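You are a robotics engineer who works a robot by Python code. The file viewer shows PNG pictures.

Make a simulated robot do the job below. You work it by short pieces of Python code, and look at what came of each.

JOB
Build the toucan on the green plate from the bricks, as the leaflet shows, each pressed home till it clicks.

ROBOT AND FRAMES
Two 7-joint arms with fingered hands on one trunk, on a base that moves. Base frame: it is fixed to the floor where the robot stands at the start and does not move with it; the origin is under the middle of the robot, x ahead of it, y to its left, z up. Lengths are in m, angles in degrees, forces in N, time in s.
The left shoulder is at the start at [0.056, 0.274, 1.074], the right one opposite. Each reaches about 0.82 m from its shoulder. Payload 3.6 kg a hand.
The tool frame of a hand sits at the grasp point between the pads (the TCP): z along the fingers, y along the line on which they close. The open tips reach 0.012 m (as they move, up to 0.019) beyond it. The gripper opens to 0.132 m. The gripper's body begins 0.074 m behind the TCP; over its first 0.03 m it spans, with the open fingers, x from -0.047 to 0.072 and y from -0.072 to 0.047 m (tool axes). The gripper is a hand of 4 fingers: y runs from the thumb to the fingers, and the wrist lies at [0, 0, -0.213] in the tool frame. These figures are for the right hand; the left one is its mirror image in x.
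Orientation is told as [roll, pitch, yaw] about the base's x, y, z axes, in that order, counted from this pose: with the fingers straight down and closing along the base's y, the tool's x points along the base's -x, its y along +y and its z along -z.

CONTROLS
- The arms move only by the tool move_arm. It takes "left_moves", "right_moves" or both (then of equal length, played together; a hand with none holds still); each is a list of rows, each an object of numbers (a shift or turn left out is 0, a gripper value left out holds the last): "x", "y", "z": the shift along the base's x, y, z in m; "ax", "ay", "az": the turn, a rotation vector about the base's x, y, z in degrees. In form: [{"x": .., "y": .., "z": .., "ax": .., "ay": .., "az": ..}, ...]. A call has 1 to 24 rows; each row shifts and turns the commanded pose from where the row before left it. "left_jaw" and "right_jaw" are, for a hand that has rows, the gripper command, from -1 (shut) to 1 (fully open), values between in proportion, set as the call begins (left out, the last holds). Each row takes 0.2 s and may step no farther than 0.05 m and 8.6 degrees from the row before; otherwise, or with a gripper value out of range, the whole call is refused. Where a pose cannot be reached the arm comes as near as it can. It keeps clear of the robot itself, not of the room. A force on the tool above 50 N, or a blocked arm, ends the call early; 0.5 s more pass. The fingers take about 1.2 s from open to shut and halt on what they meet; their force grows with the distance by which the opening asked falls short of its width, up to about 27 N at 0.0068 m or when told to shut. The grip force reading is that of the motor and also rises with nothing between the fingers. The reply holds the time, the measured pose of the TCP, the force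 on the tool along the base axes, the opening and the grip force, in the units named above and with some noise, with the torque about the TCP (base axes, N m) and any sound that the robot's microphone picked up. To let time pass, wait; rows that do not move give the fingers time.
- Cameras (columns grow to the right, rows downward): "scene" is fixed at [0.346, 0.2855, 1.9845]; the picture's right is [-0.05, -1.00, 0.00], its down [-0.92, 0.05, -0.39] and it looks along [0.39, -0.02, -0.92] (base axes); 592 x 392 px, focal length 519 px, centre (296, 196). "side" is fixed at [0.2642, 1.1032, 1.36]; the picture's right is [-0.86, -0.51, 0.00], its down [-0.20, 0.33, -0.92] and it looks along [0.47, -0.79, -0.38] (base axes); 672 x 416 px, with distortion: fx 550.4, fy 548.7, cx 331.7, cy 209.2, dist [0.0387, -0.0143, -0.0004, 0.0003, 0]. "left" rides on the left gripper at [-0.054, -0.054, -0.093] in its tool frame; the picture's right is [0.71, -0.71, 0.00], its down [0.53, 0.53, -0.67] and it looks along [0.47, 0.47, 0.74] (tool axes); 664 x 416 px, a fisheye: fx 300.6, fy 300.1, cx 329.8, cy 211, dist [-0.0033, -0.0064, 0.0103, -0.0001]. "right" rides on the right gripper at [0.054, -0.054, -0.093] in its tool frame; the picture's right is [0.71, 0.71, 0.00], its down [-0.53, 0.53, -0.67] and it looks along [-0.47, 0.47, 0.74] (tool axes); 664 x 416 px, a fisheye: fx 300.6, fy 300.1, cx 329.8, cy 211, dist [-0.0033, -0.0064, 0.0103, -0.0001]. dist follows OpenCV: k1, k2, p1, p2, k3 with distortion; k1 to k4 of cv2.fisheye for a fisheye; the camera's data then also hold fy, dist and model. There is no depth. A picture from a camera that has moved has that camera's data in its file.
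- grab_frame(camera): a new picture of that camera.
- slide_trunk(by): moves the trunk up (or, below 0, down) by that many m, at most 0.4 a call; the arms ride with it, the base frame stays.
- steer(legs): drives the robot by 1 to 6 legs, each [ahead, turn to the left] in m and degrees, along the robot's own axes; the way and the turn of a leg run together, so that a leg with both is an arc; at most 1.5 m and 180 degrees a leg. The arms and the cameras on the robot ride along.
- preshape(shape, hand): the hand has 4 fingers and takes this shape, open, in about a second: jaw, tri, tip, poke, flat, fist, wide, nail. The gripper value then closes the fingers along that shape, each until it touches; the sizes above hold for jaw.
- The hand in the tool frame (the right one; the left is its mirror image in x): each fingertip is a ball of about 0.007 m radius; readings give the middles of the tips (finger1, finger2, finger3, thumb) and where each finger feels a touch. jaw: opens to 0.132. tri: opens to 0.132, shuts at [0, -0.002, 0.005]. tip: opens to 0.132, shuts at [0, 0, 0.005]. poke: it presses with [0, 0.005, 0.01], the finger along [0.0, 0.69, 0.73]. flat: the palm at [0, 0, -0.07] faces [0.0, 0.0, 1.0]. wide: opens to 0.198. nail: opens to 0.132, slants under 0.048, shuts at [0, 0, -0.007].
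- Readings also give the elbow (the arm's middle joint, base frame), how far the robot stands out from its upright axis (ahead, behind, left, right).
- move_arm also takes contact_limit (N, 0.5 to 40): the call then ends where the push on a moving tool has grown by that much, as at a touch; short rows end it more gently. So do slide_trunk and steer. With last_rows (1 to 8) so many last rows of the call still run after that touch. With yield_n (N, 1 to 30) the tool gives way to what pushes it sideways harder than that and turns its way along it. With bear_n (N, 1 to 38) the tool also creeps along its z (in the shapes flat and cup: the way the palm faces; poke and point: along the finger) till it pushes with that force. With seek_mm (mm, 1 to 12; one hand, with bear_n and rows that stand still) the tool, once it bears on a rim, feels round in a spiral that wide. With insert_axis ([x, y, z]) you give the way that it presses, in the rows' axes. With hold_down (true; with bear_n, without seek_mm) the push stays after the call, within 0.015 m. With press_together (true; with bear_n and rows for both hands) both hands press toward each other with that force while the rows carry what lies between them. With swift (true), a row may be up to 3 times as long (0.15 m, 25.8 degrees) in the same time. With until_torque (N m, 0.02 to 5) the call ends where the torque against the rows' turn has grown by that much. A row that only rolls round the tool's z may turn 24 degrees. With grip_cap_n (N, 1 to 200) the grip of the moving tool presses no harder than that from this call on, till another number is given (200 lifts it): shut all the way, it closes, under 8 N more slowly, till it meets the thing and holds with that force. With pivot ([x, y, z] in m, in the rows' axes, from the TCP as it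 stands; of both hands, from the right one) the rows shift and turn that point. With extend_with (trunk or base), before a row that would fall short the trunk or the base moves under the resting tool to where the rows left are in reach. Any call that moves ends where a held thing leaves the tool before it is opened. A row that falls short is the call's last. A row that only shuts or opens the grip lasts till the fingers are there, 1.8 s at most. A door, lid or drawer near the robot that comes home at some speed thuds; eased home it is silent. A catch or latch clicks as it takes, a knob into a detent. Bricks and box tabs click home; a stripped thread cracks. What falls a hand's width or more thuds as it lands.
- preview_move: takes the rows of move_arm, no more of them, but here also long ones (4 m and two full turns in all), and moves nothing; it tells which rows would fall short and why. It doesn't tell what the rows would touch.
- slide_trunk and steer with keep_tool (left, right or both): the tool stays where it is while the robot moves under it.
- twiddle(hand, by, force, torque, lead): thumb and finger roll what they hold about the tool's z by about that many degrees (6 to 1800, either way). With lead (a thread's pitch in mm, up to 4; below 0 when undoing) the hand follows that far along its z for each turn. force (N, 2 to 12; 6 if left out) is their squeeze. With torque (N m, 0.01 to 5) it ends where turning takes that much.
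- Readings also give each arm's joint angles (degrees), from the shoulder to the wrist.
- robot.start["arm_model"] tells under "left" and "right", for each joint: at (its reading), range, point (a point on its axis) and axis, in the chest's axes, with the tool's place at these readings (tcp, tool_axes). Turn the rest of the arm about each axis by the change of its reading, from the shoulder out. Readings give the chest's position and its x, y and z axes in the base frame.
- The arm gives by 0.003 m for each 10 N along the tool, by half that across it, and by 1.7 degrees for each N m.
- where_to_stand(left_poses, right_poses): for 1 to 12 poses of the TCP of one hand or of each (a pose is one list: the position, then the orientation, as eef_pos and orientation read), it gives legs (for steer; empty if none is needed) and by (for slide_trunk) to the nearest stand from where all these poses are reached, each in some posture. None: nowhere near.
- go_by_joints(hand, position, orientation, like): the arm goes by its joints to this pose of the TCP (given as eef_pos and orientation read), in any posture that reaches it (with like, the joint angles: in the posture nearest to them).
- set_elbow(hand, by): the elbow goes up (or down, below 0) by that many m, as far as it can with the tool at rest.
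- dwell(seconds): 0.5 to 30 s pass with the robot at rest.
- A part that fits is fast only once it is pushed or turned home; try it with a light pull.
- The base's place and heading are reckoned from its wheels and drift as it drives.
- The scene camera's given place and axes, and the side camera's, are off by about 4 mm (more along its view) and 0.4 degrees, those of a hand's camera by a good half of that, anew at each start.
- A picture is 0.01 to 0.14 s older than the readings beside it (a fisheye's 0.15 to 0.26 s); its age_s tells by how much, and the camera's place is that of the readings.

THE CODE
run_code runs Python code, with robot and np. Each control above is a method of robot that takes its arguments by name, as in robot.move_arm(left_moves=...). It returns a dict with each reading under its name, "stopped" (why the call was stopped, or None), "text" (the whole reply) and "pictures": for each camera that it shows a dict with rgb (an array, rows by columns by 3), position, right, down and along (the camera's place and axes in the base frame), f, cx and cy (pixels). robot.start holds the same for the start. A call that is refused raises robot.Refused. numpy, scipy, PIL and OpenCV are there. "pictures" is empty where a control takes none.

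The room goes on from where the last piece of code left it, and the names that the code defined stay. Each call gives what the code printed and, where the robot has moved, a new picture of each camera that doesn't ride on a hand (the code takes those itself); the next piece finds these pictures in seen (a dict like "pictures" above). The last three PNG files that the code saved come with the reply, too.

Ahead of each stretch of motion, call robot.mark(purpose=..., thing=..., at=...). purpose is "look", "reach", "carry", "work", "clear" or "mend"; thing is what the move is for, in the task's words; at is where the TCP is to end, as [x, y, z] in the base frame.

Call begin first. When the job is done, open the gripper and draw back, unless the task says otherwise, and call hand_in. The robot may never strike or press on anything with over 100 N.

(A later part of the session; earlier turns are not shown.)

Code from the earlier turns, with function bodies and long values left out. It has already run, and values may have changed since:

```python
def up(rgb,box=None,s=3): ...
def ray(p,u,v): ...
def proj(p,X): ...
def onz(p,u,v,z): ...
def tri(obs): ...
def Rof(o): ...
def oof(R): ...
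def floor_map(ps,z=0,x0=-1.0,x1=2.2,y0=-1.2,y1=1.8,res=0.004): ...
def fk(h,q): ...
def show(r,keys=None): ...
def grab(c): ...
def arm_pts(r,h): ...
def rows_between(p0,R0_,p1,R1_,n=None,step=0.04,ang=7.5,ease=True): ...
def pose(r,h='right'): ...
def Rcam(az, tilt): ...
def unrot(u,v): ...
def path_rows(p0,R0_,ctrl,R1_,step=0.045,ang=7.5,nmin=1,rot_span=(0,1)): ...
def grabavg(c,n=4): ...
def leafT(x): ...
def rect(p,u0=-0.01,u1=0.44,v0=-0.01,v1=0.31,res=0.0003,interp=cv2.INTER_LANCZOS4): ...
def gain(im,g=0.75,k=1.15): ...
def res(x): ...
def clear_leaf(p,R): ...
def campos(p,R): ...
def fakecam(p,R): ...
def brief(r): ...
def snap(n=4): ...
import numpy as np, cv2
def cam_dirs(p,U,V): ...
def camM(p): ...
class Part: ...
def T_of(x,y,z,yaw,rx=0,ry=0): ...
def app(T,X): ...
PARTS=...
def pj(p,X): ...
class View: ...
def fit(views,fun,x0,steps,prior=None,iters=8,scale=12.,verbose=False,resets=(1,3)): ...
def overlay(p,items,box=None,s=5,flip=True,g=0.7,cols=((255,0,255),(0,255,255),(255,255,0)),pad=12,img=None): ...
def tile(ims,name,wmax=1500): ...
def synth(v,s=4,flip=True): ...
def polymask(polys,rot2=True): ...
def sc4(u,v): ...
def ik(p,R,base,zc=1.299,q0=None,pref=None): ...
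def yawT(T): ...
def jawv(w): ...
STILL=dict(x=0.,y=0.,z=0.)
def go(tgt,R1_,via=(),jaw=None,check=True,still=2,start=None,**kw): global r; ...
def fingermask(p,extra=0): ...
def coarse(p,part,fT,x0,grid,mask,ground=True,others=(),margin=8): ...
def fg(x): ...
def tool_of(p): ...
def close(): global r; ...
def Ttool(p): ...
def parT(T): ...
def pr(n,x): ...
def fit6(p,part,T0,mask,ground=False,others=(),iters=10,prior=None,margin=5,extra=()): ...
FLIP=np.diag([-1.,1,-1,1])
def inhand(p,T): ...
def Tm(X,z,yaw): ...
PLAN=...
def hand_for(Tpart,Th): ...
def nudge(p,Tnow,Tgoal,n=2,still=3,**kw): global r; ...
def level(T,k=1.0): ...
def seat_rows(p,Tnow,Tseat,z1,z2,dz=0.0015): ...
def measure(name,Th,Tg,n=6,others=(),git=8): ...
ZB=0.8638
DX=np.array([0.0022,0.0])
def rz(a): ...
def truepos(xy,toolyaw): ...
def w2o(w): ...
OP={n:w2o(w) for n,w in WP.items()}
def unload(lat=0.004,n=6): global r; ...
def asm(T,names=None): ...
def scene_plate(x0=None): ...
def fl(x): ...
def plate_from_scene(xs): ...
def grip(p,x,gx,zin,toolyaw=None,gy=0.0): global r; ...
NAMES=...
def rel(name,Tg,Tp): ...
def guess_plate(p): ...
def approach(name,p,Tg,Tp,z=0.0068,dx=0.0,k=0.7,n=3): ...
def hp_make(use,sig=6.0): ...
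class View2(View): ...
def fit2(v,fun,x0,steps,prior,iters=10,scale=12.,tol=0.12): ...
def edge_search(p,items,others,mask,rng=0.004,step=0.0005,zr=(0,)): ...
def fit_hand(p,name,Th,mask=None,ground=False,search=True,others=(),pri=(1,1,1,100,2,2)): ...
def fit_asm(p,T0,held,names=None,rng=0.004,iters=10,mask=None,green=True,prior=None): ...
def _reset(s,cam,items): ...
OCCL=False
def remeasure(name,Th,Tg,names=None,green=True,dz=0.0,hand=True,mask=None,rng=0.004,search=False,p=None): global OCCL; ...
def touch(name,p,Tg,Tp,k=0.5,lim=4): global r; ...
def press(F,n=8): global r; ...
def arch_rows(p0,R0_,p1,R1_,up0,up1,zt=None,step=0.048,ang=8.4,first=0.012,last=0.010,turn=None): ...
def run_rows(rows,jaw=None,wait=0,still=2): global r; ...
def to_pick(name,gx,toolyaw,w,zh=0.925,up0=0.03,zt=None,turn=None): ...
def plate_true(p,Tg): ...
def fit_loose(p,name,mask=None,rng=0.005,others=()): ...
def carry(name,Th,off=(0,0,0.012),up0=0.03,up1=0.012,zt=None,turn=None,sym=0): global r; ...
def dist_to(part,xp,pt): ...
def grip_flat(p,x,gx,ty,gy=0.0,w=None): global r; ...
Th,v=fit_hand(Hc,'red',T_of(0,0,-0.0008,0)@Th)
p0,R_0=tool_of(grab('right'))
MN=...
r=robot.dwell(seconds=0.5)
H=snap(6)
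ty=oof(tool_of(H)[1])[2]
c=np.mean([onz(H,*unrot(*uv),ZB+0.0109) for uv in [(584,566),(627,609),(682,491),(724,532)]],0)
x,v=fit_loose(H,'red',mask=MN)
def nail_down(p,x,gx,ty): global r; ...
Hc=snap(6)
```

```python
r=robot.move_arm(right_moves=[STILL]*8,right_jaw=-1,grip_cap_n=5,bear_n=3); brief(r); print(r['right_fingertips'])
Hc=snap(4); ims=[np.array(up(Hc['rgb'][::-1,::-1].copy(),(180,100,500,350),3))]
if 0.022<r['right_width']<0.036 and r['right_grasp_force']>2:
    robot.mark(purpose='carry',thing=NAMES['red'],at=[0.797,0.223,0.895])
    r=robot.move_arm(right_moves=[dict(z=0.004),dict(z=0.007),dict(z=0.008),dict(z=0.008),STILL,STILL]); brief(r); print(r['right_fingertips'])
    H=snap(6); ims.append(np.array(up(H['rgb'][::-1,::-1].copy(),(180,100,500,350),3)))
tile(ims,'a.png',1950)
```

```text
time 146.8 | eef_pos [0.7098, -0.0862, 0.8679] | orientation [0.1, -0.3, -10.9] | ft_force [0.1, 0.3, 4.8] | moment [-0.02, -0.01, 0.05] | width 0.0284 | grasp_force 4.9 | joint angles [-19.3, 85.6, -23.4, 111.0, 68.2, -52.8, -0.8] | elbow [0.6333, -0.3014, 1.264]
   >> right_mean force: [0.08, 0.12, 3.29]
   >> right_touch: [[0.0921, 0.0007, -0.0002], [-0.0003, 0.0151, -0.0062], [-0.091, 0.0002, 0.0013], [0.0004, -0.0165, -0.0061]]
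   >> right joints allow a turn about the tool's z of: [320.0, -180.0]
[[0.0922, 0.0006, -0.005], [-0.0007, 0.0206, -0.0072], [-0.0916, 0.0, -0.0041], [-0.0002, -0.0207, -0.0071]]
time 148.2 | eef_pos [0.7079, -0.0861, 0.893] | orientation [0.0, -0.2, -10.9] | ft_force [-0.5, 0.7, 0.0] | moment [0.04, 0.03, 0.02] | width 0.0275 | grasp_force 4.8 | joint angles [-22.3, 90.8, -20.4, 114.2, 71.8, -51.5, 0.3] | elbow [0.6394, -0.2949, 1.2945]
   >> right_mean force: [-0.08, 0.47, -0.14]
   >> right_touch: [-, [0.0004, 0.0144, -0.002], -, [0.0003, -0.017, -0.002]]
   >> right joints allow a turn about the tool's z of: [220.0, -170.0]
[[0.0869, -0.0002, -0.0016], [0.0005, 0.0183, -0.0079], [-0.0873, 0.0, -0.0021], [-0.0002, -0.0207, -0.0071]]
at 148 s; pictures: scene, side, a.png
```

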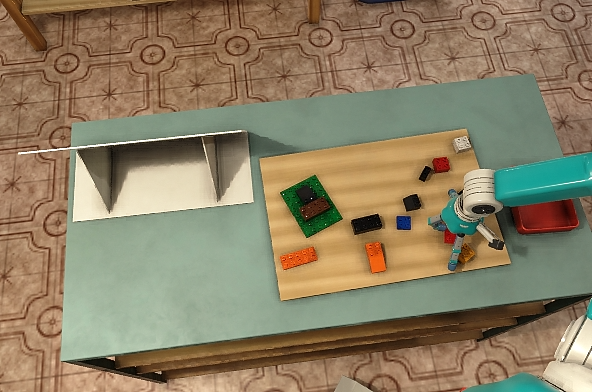

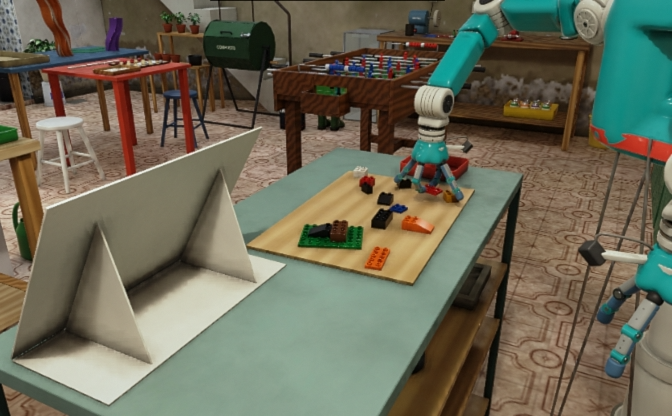

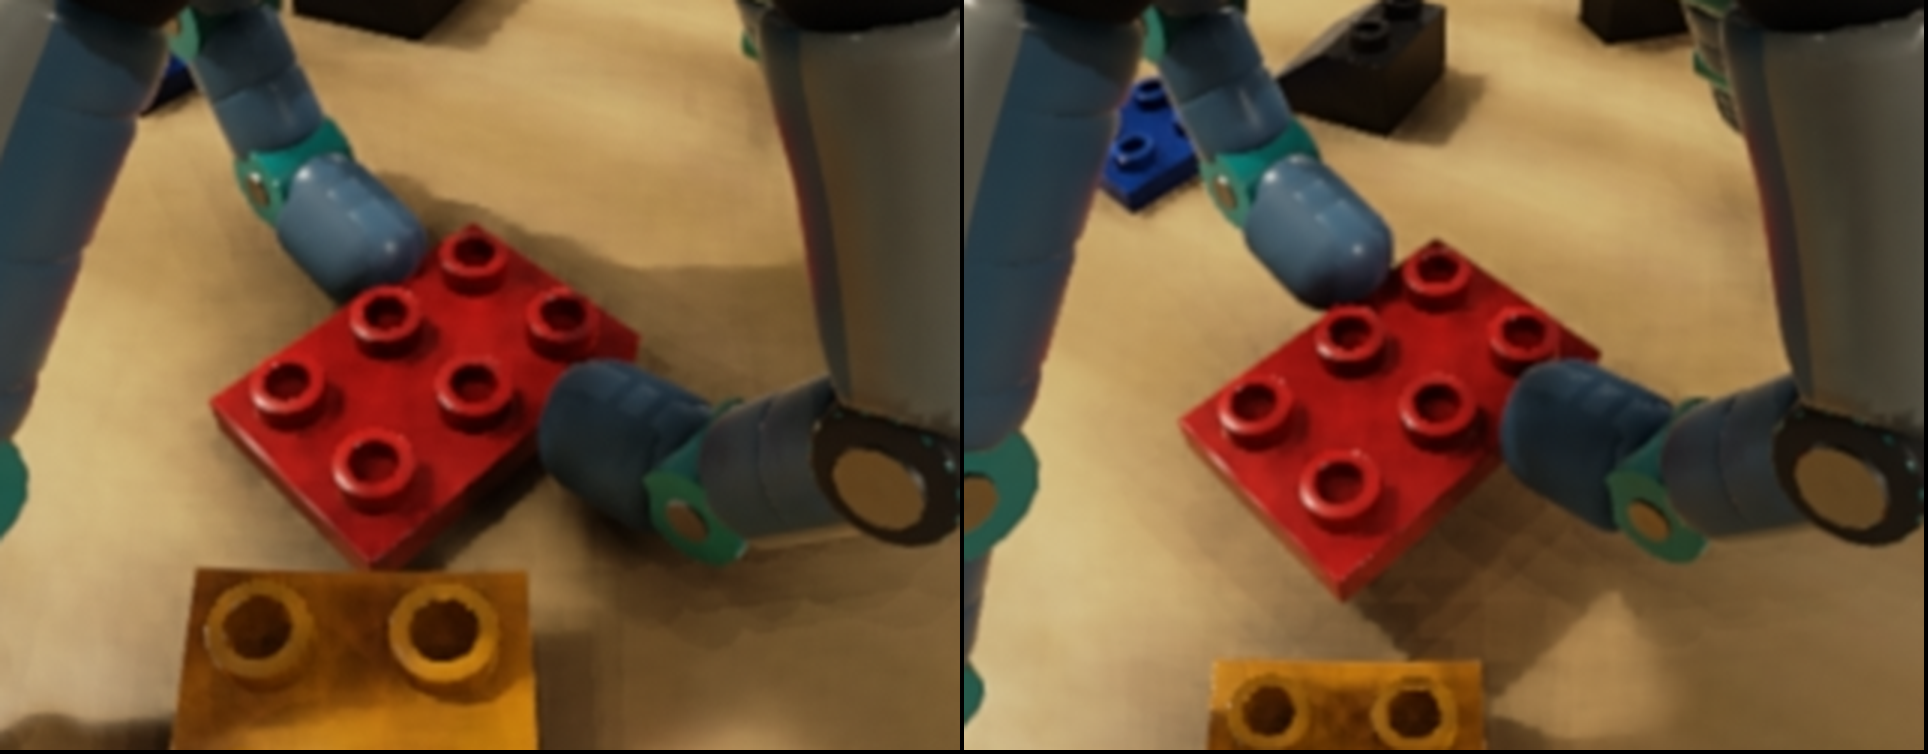

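```python
Ha=snap(4)
MNH=polymask([[(310,0),(1062,0),(1050,120),(1040,190),(1060,480),(1000,560),(860,580),(790,560),(712,500),(715,455),(760,435),(880,445),(895,440),(870,230),(810,160),(640,190),(560,190),(590,290),(652,350),(640,395),(595,412),(535,350),(470,250),(420,500),(400,770),(220,780),(178,700),(200,460),(320,170),(345,110)]])
Th0,v=fit_hand(Hc,'red',T_of(-0.006,-0.0005,-0.005,0),mask=MNH,ground=True)
Th,v=fit_hand(H,'red',T_of(-0.006,-0.0005,-0.008,0),mask=MNH,pri=(1,1,1,100,5,5))
Th2,v=fit_hand(Ha,'red',Th,mask=MNH,search=False,pri=(1,1,1,100,5,5))
tile([overlay(Hc,[(PARTS['red'],Ttool(Hc)@FLIP@Th0)],s=4,pad=30),overlay(Ha,[(PARTS['red'],Ttool(Ha)@FLIP@Th2)],s=4,pad=30)],'b.png',1900)
```

```text
in hand [-5.98 -0.21 -4.12] [-0.57 -0.17 -0.25]
   cost (0.354, 3, 0.09) sd [0.08 0.11 0.14 0.14 0.23 0.18]
in hand [-6.37 -0.63 -7.15] [-0.32  0.17 -1.08]
   cost (0.348, 3, 0.06) sd [0.08 0.1  0.13 0.14 0.2  0.17]
in hand [-6.36 -0.63 -7.15] [-0.32  0.16 -1.07]
   cost (0.34, 1, 0.03) sd [0.08 0.1  0.14 0.14 0.2  0.18]
at 148 s; pictures: b.png
```

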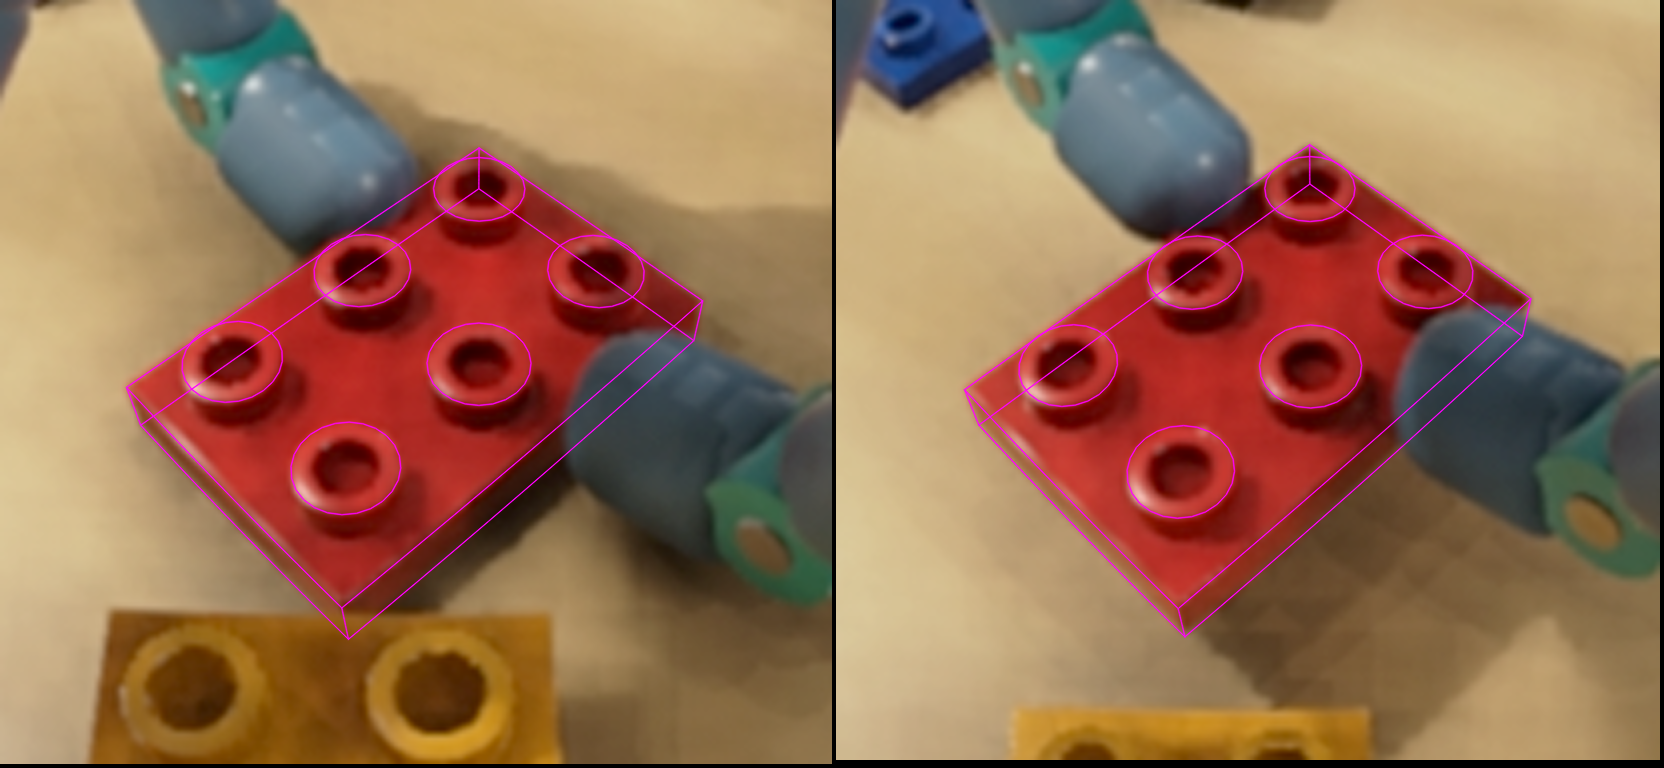

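```python
r=robot.dwell(seconds=1.0); brief(r)
Ha=snap(4); Th2,v=fit_hand(Ha,'red',Th,mask=MNH,search=False,pri=(1,1,1,100,5,5))
if r['right_width']>0.024 and abs(Th2[2,3]-Th[2,3])<0.0003:
    Th=Th2; TGT=T_of(0.7975,0.2225,ZB,-155.3)
    ok=carry('red',Th,off=(0,0,0.0115),up0=0.018,up1=0.008,zt=0.925); print(r['right_fingertips'])
    H=snap(6); up(H['rgb'][::-1,::-1].copy(),None,2).save('a.png')
```

```text
time 149.2 | eef_pos [0.7078, -0.0861, 0.8931] | orientation [0.0, -0.2, -10.9] | ft_force [0.9, 0.3, -0.4] | moment [0.03, 0.0, -0.02] | width 0.0275 | grasp_force 5.3 | joint angles [-22.3, 90.8, -20.4, 114.2, 71.8, -51.5, 0.3] | elbow [0.6394, -0.2949, 1.2945]
   >> right_mean force: [-0.12, 0.03, -0.17]
   >> right_touch: [-, [0.0003, 0.0159, -0.0022], -, [-0.0001, -0.0171, -0.0019]]
in hand [-6.36 -0.63 -7.15] [-0.32  0.19 -1.08]
   cost (0.353, 1, 0.04) sd [0.08 0.1  0.14 0.13 0.2  0.17]
to [0.7977 0.2233 0.9081] 25.01869891636613
13 rows
time 151.9 | eef_pos [0.7958, 0.2237, 0.9083] | orientation [-0.1, -0.4, 24.9] | ft_force [-0.4, 0.3, 0.1] | moment [-0.01, 0.02, -0.01] | width 0.0275 | grasp_force 4.8 | joint angles [43.0, 49.4, -42.2, 64.8, 64.6, -82.5, -43.9] | elbow [0.6776, -0.0388, 1.1703]
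   >> right_mean force: [-0.07, -0.32, -0.25]
   >> right_touch: [-, [-0.0001, 0.0154, -0.0028], -, [0.0003, -0.0165, -0.001]]
   >> right joints allow a turn about the tool's z of: [270.0, -130.0]
[[0.0869, -0.0002, -0.0016], [0.0005, 0.0183, -0.0079], [-0.0873, 0.0, -0.0021], [-0.0002, -0.0207, -0.0071]]
at 152 s; pictures: scene, side, a.png
```

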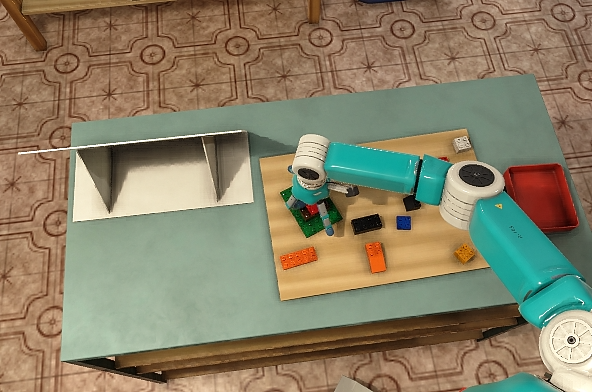

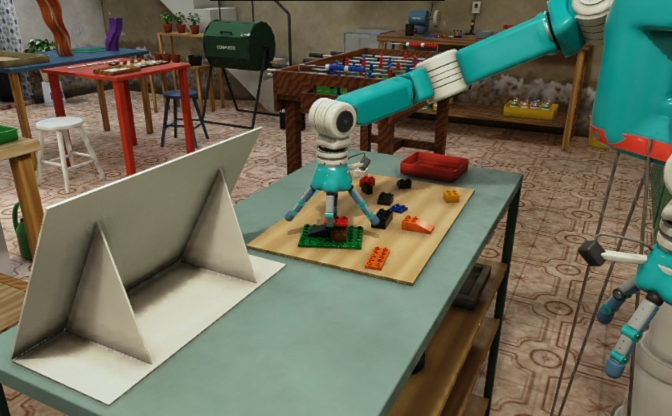

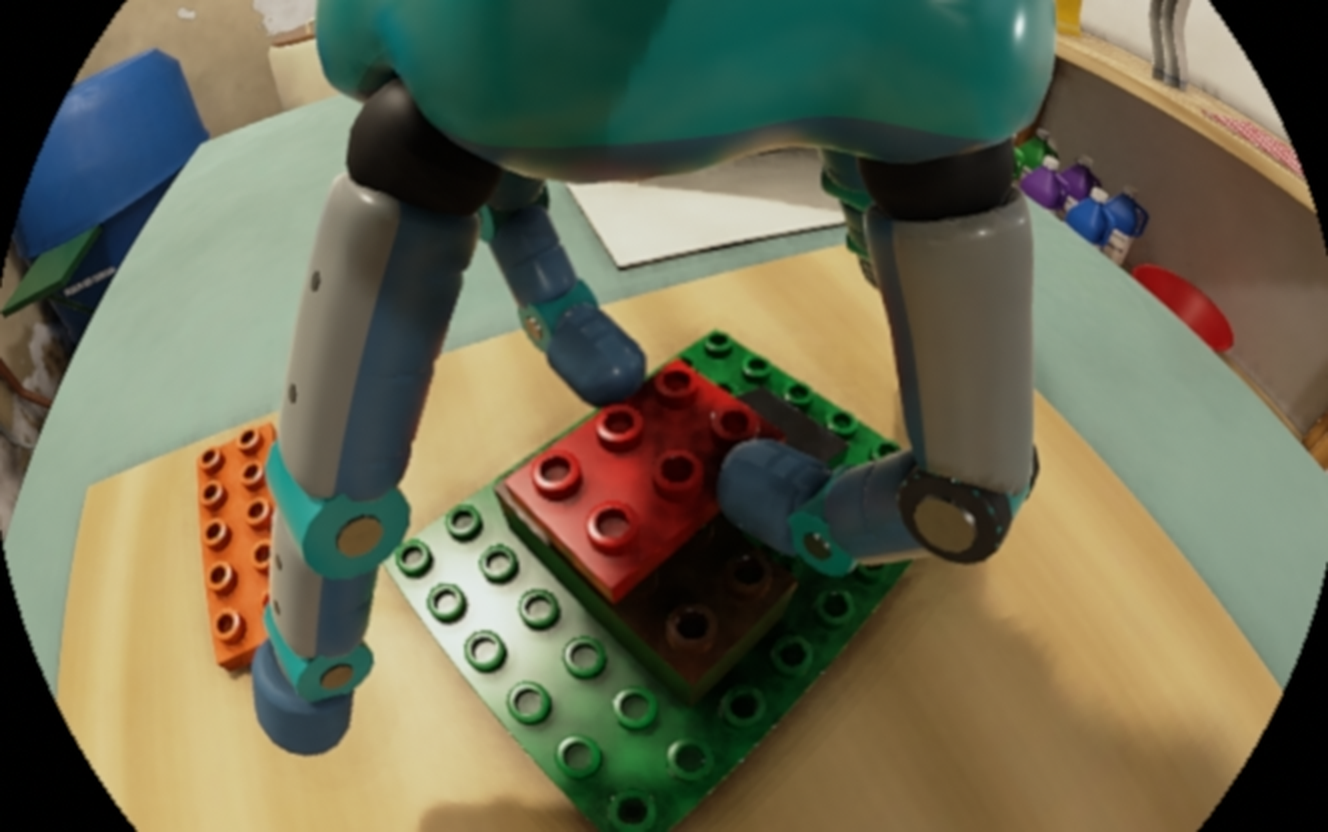

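```python
MNH=polymask([[(310,0),(1062,0),(1050,120),(1040,190),(1048,480),(1000,568),(860,582),(790,560),(712,500),(715,455),(760,432),(880,445),(895,440),(840,260),(810,160),(640,190),(560,190),(590,280),(652,350),(640,395),(595,412),(520,345),(470,250),(415,500),(375,760),(220,780),(178,700),(200,460),(320,170),(345,110)]])
H,Th,Tg,Tp=remeasure('red',Th,guess_plate(H),mask=MNH,p=H)
ims=[overlay(H,asm(Tg)[:2]+[(PARTS['red'],Tp)],s=3)]
x=rel('red',Tg,Tp)
if np.hypot(x[0],x[1])<0.005:
    approach('red',H,Tg,Tp,z=0.0068)
    H,Th,Tg,Tp=remeasure('red',Th,Tg,mask=MNH)
    ims.append(overlay(H,asm(Tg)[:2]+[(PARTS['red'],Tp)],s=3))
tile(ims,'a.png',1950)
```

```text
plate [802.34 221.25 864.15] [-155.36   -0.01   -0.56]
   search [ 3. -2.  0.] 0.355 cost (0.44, 5, 0.06) sd [0.03 0.04 0.08 0.04 0.09 0.06]
in hand [-6.07 -0.9  -7.17] [-0.58  0.29 -1.55]
   cost (0.651, 3, 0.08) sd [0.09 0.11 0.15 0.16 0.31 0.23]
REL to seat (part axes) [-1.26  3.02 11.18] [-0.37  0.12 -2.29]
REL to seat (part axes) [-1.26  3.02 11.18] [-0.37  0.12 -2.29]
shift [ 2.52 -2.11 -4.57] turn [-0.74  1.42  0.38]
time 153.2 | eef_pos [0.8001, 0.2221, 0.9043] | orientation [0.0, 1.6, 25.2] | ft_force [0.2, -0.4, 0.3] | moment [0.02, 0.02, -0.01] | width 0.0275 | grasp_force 5.4 | joint angles [43.9, 48.3, -42.2, 60.7, 65.9, -82.8, -47.0] | elbow [0.676, -0.0312, 1.1725]
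   >> right_mean force: [-0.25, -0.06, -0.26]
   >> right_touch: [-, [-0.0009, 0.015, -0.0022], -, [0.0001, -0.0166, -0.0013]]
   >> right joints allow a turn about the tool's z of: [270.0, -120.0]
plate [800.16 222.76 865.13] [-155.21    0.09   -0.5 ]
   search [-2.   1.5  0.8] 0.348 cost (0.488, 4, 0.04) sd [0.03 0.04 0.07 0.03 0.09 0.05]
in hand [-6.1  -0.9  -7.05] [-0.64  0.56 -1.75]
   cost (0.535, 3, 0.08) sd [0.08 0.1  0.14 0.15 0.25 0.22]
REL to seat (part axes) [ 1.02 -1.24  6.49] [-0.3  0.5 -0.6]
at 153 s; pictures: scene, side, a.png
```

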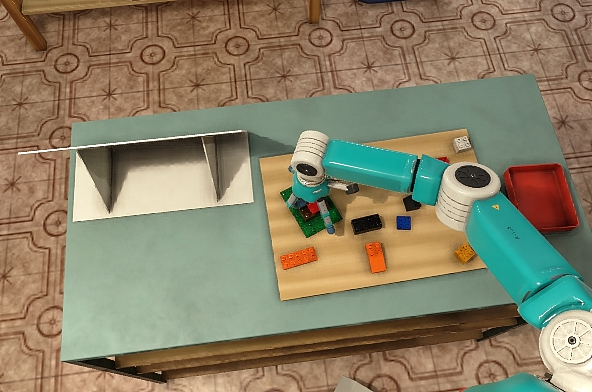

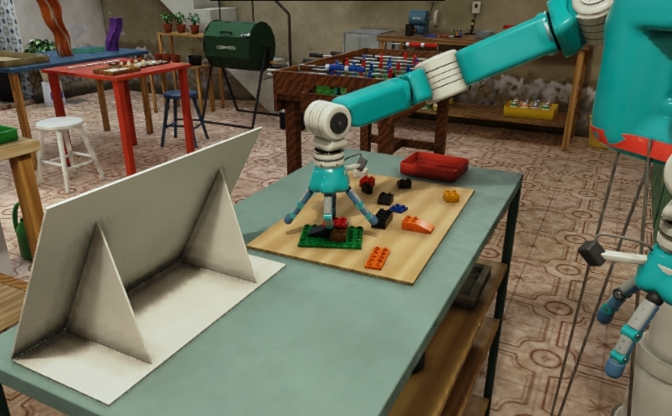

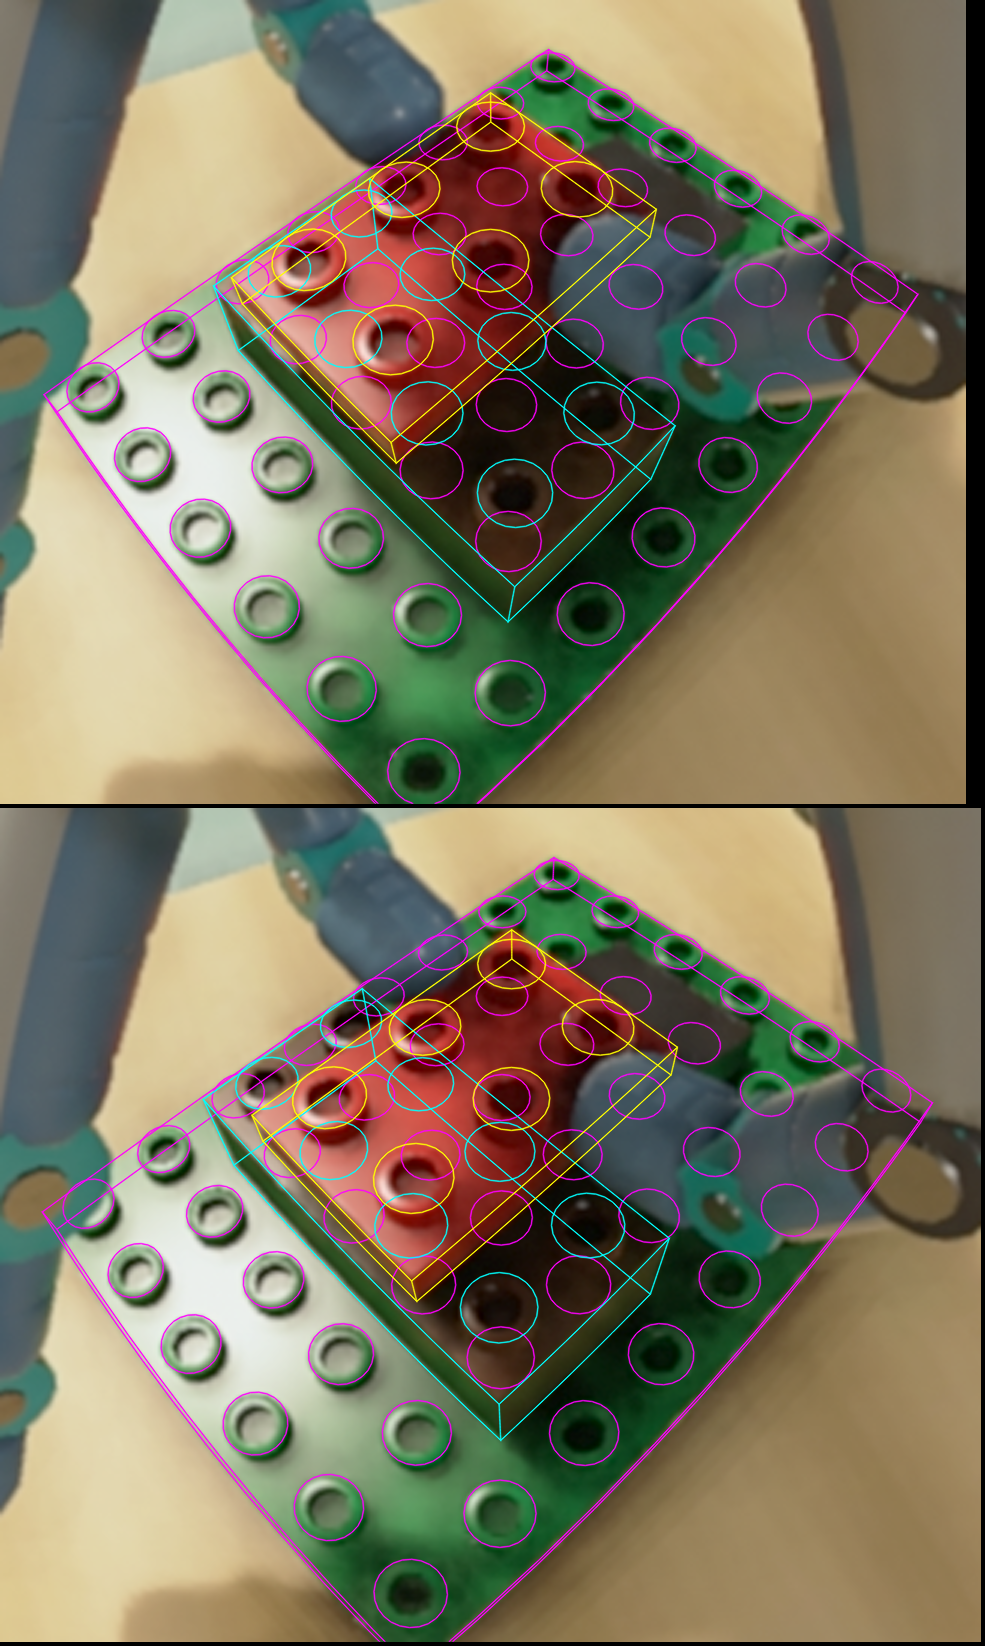

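```python
def touch(name,p,Tg,Tp,lim=4,gain=0.85,extra=0.001):
    global r
    x=parT(np.linalg.inv(Tg@PLAN[name])@Tp); z1=min(x[2],max(0.0058,x[2]-0.002))
    Tt=Ttool(p); T2=Tg@PLAN[name]@T_of(x[0]*(1-gain),x[1]*(1-gain),z1,0,x[4],x[5])@np.linalg.inv(Tp)@Tt
    rows=rows_between(Tt[:3,3],Tt[:3,:3],T2[:3,3],T2[:3,:3],n=1,ease=False); rows[0]['ax']=rows[0]['ay']=0.
    print('correction',np.round((T2[:3,3]-Tt[:3,3])*1000,2),round(rows[0]['az'],2))
    rows+=[STILL]+[dict(z=-0.0012)]*int(np.ceil((z1+extra)/0.0012))
    robot.mark(purpose='work',thing=NAMES[name],at=list(map(float,T2[:3,3]-[0,0,z1])))
    r=robot.move_arm(right_moves=rows,contact_limit=lim); brief(r)
touch('red',H,Tg,Tp,lim=3,extra=0.002)
H,Th,Tg,Tp=remeasure('red',Th,Tg,mask=MNH,search=True)
tile([overlay(H,asm(Tg)[1:2]+[(PARTS['red'],Tp)],s=5)],'a.png',1950)
```

```text
correction [-1.25  0.61 -0.68] 0.3
time 155.1 | eef_pos [0.7967, 0.2225, 0.899] | orientation [0.0, 1.6, 25.5] | ft_force [-1.3, 1.0, 3.0] | moment [0.03, 0.03, 0.01] | width 0.0277 | grasp_force 5.3 | joint angles [43.8, 47.9, -42.4, 60.3, 65.7, -82.4, -47.6] | elbow [0.6752, -0.0285, 1.1685]
   >> right_touch: [-, [0.0009, 0.0151, -0.0021], -, [-0.0012, -0.0164, -0.001]]
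   >> right joints allow a turn about the tool's z of: [270.0, -120.0]
   >> stopped in row 7 (right hand): the force on the tool changed by as much as was asked; the commanded pose now lies on the row's line, as far along as the tool got
plate [800.03 224.08 863.75] [-155.02    0.03   -0.49]
   search [ 0.   1.5 -1.5] 0.354 cost (0.501, 4, 0.04) sd [0.03 0.04 0.07 0.03 0.08 0.05]
in hand [-6.27 -0.87 -6.65] [-0.92  0.23 -1.21]
   cost (0.577, 4, 0.04) sd [0.09 0.11 0.15 0.16 0.27 0.24]
REL to seat (part axes) [0.09 0.22 3.2 ] [-0.33  0.2  -0.08]
at 155 s; pictures: scene, side, a.png
```

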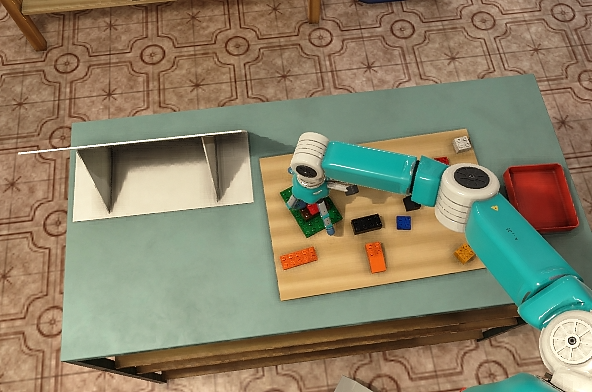

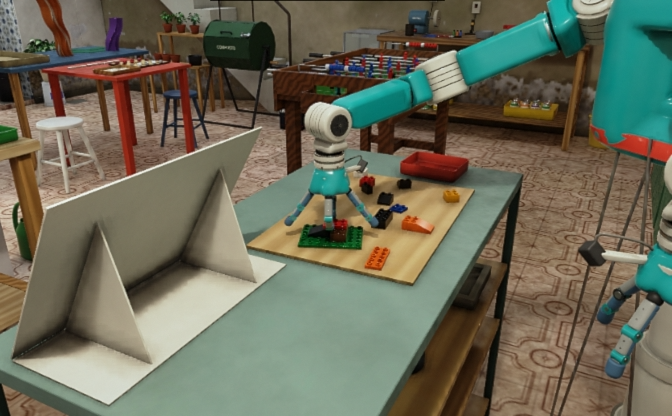

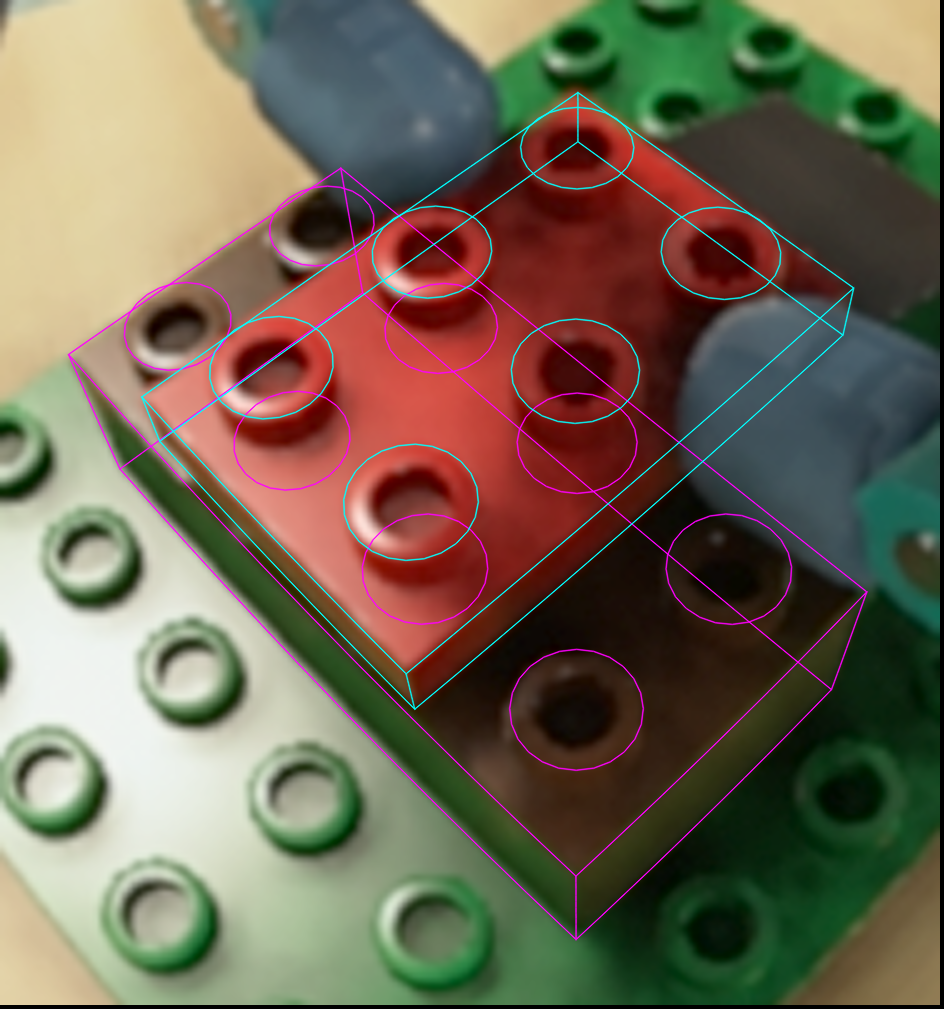

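```python
Tred=Tp.copy(); pH=H
robot.mark(purpose='work',thing=NAMES['red'],at=[0.79,0.219,0.917])
r=robot.move_arm(right_moves=[dict(z=0.0007),STILL,STILL,dict(z=0.004),dict(z=0.010),dict(z=0.012),dict(z=0.008)],right_jaw=jawv(0.040)); brief(r); print(r['right_fingertips'])
H=snap(6); Tg,vg=fit_asm(H,Tg,[],names=['brown','tail','red'],mask=MN) if False else (Tg,None)
up(H['rgb'][::-1,::-1].copy(),(120,80,540,400),3).save('a.png')
```

```text
time 157.7 | eef_pos [0.7992, 0.2216, 0.9345] | orientation [-0.1, 1.6, 25.6] | ft_force [-0.6, -0.6, 0.0] | moment [0.01, 0.02, -0.02] | width 0.0392 | grasp_force 0.1 | joint angles [44.7, 50.9, -41.0, 65.3, 67.0, -86.5, -45.5] | elbow [0.6792, -0.0376, 1.1833]
   >> right joints allow a turn about the tool's z of: [270.0, -130.0]
[[0.0932, 0.001, -0.007], [-0.0002, 0.0266, -0.0069], [-0.0961, 0.0002, -0.01], [-0.0004, -0.027, -0.006]]
at 158 s; pictures: scene, side, a.png
```

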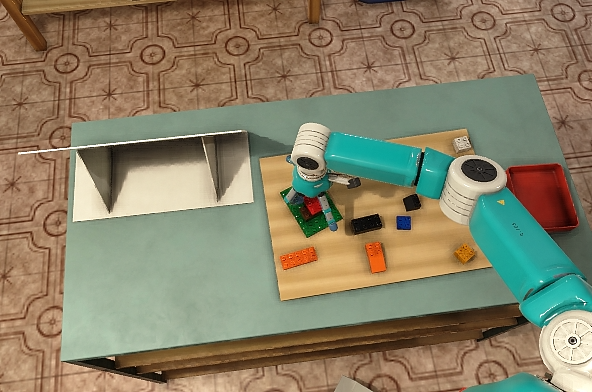

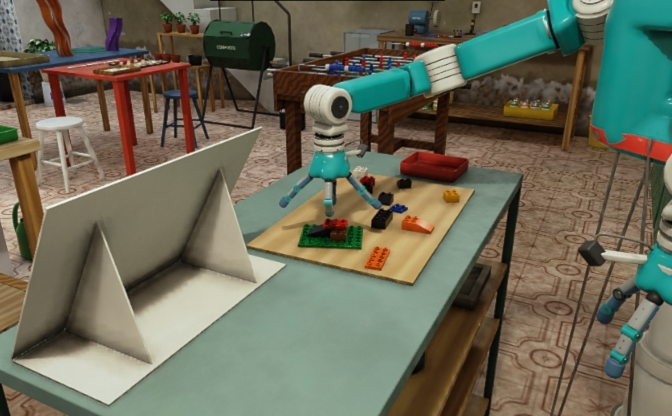

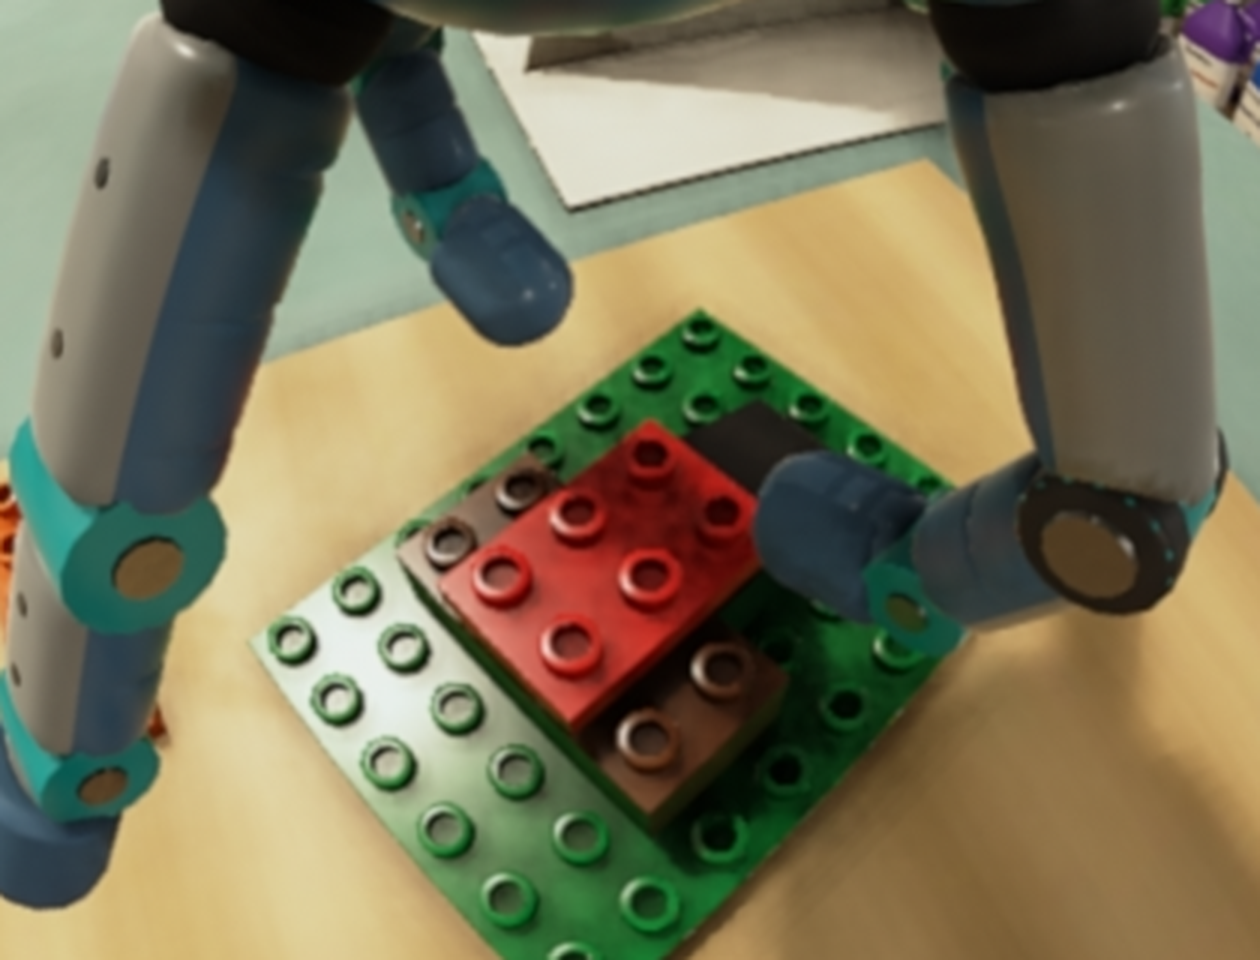

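```python
def fit_part(p,name,T0,mask,others=(),rng=0.003,pri=(1,1,1,100,3,3)):
    global OCCL
    x0=parT(T0); d,s_=edge_search(p,[(PARTS[name],T0)],others,mask,rng=rng,zr=(-0.0015,0,0.0015)); x0[:3]+=d
    f=lambda x:[(PARTS[name],T_of(*x))]
    OCCL=True
    try:
        v=View2(p,f(x0),mask,ground=False,margin=4,others=others); x,sg,cs=fit2(v,f,x0,[2e-4,2e-4,3e-4,.4,.5,.5],(x0,pri))
    finally: OCCL=False
    print(name,'cost',cs); return T_of(*x),v
Tp,v=fit_part(H,'red',Tred,MN); Tg,vg=fit_asm(H,Tg,[(PARTS['red'],Tp)],mask=MN); rel('red',Tg,Tp)
def top_press(name,p,Tp,F,px=0.0):
    """shut fingertips on the part's studs at px along its x"""
    global r
    ty=yawT(Ttool(p)@FLIP); c=app(Tp,[px,0,PARTS[name].h+0.0045]); tg=c+[0,0,0.0165+0.004]; tg[:2]-=rz(ty)@(DX+[0,0.0004])
    p0,R_0=tool_of(p)
    r=robot.preshape(shape='tip',hand='right')
    rows=rows_between(p0,R_0,[tg[0],tg[1],max(tg[2]+0.005,p0[2]-0.006)],Rof([0,0,ty]),n=5,ease=False)
    r=robot.move_arm(right_moves=rows+[STILL]*2,right_jaw=-1,grip_cap_n=200); brief(r); print(r['right_fingertips'])
    r=robot.move_arm(right_moves=[dict(z=-0.003)]*7,contact_limit=4); brief(r)
    if not r['stopped']: print('no touch'); return False,0
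    return press(F)
clicked,lat=top_press('red',H,Tp,34)
H=snap(6); up(H['rgb'][::-1,::-1].copy(),(120,80,540,400),3).save('a.png')
```

```text
red cost (0.595, 6, 0.07)
plate [799.63 222.92 866.94] [-154.92   -0.07   -0.7 ]
   search [ 0.  -0.5  1.5] 0.309 cost (0.534, 5, 0.05) sd [0.03 0.04 0.08 0.03 0.08 0.06]
REL to seat (part axes) [0.32 0.37 2.87] [-0.39  0.17 -0.58]
time 160.5 | eef_pos [0.7903, 0.2187, 0.9329] | orientation [0.0, -0.2, 25.5] | ft_force [-0.3, -0.4, -0.2] | moment [-0.01, -0.01, -0.02] | width 0.0855 | grasp_force 0.1 | joint angles [42.4, 52.4, -40.7, 70.9, 65.8, -85.6, -41.9] | elbow [0.6826, -0.05, 1.1795]
   >> right_mean force: [-0.06, 0.19, -0.28]
   >> right joints allow a turn about the tool's z of: [280.0, -130.0]
[[0.092, 0.0002, -0.0054], [0.0001, 0.0467, 0.0045], [-0.0961, 0.0002, -0.01], [-0.0007, -0.0503, 0.0051]]
time 162.5 | eef_pos [0.7889, 0.219, 0.9109] | orientation [0.0, -0.2, 25.5] | ft_force [0.8, -0.1, 1.3] | moment [0.01, -0.01, 0.0] | width 0.0267 | grasp_force 1.3 | joint angles [41.6, 50.5, -41.5, 68.2, 64.6, -83.2, -43.0] | elbow [0.68, -0.0465, 1.1739]
   >> right_touch: [-, [-0.0002, 0.0136, 0.008], -, [0.0003, -0.0171, 0.008]]
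   >> right joints allow a turn about the tool's z of: [270.0, -130.0]
no touch
at 162 s; pictures: scene, side, a.png
```

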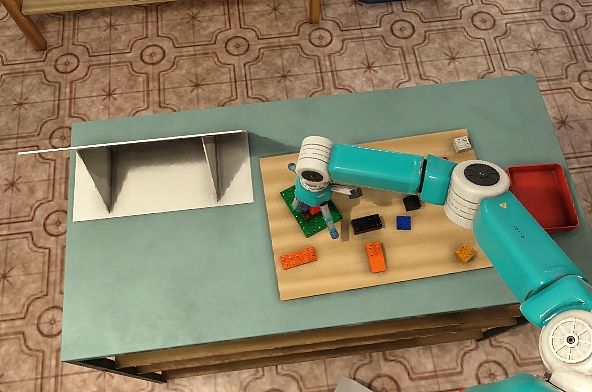

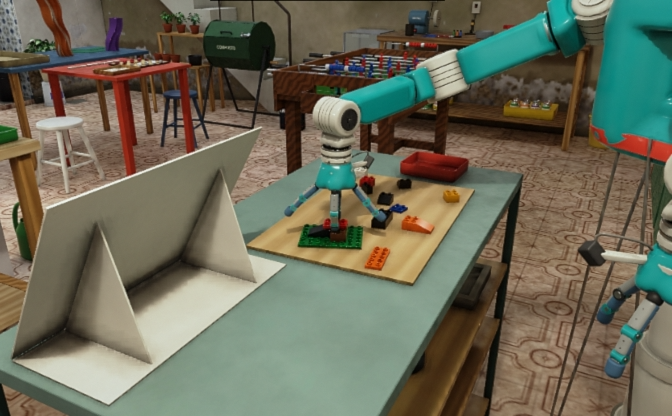

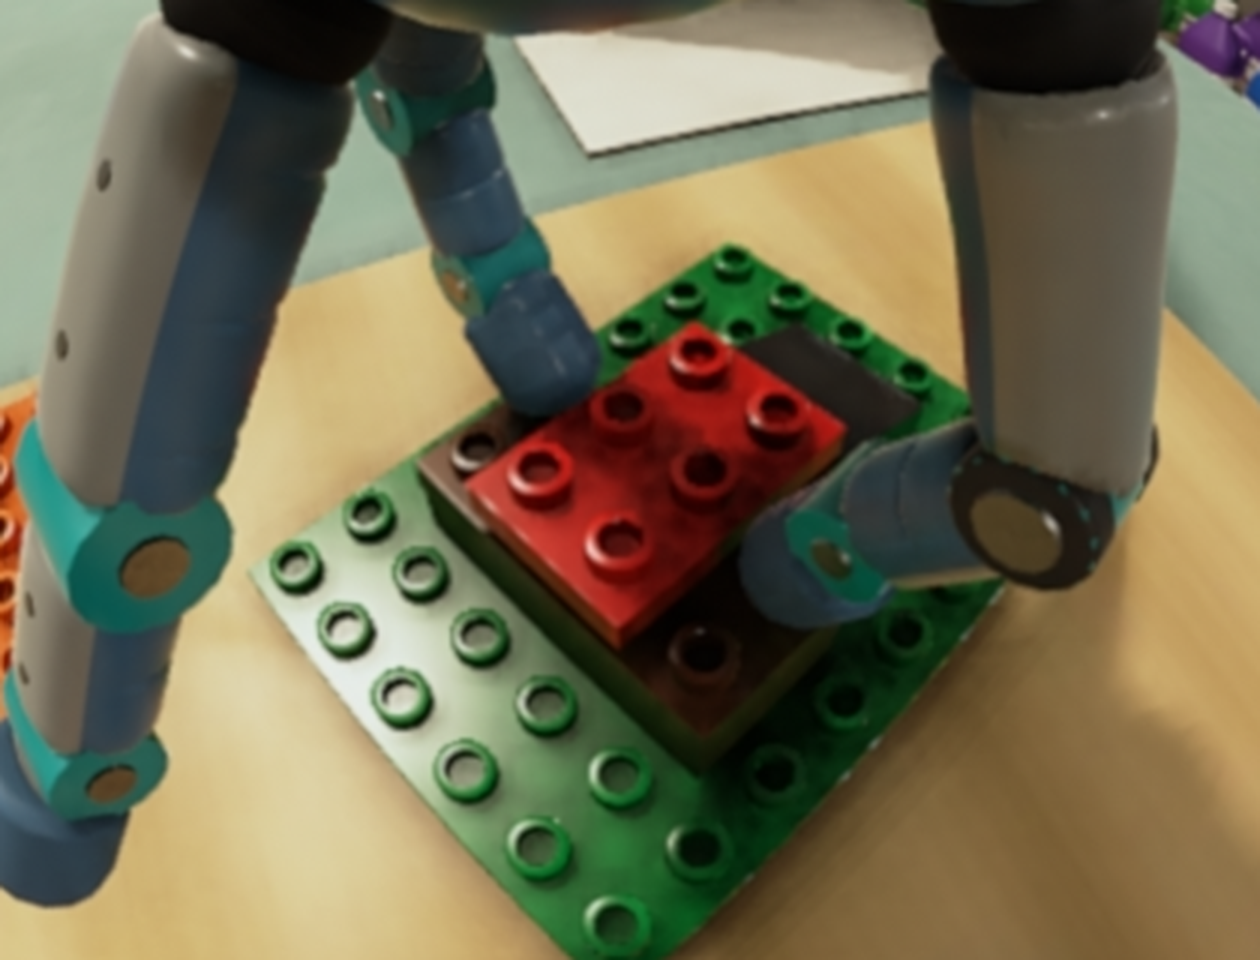

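```python
H=snap(2); up(H['rgb'][::-1,::-1].copy(),(120,80,540,400),3).save('a.png')
```

```text
at 162 s; pictures: a.png
```

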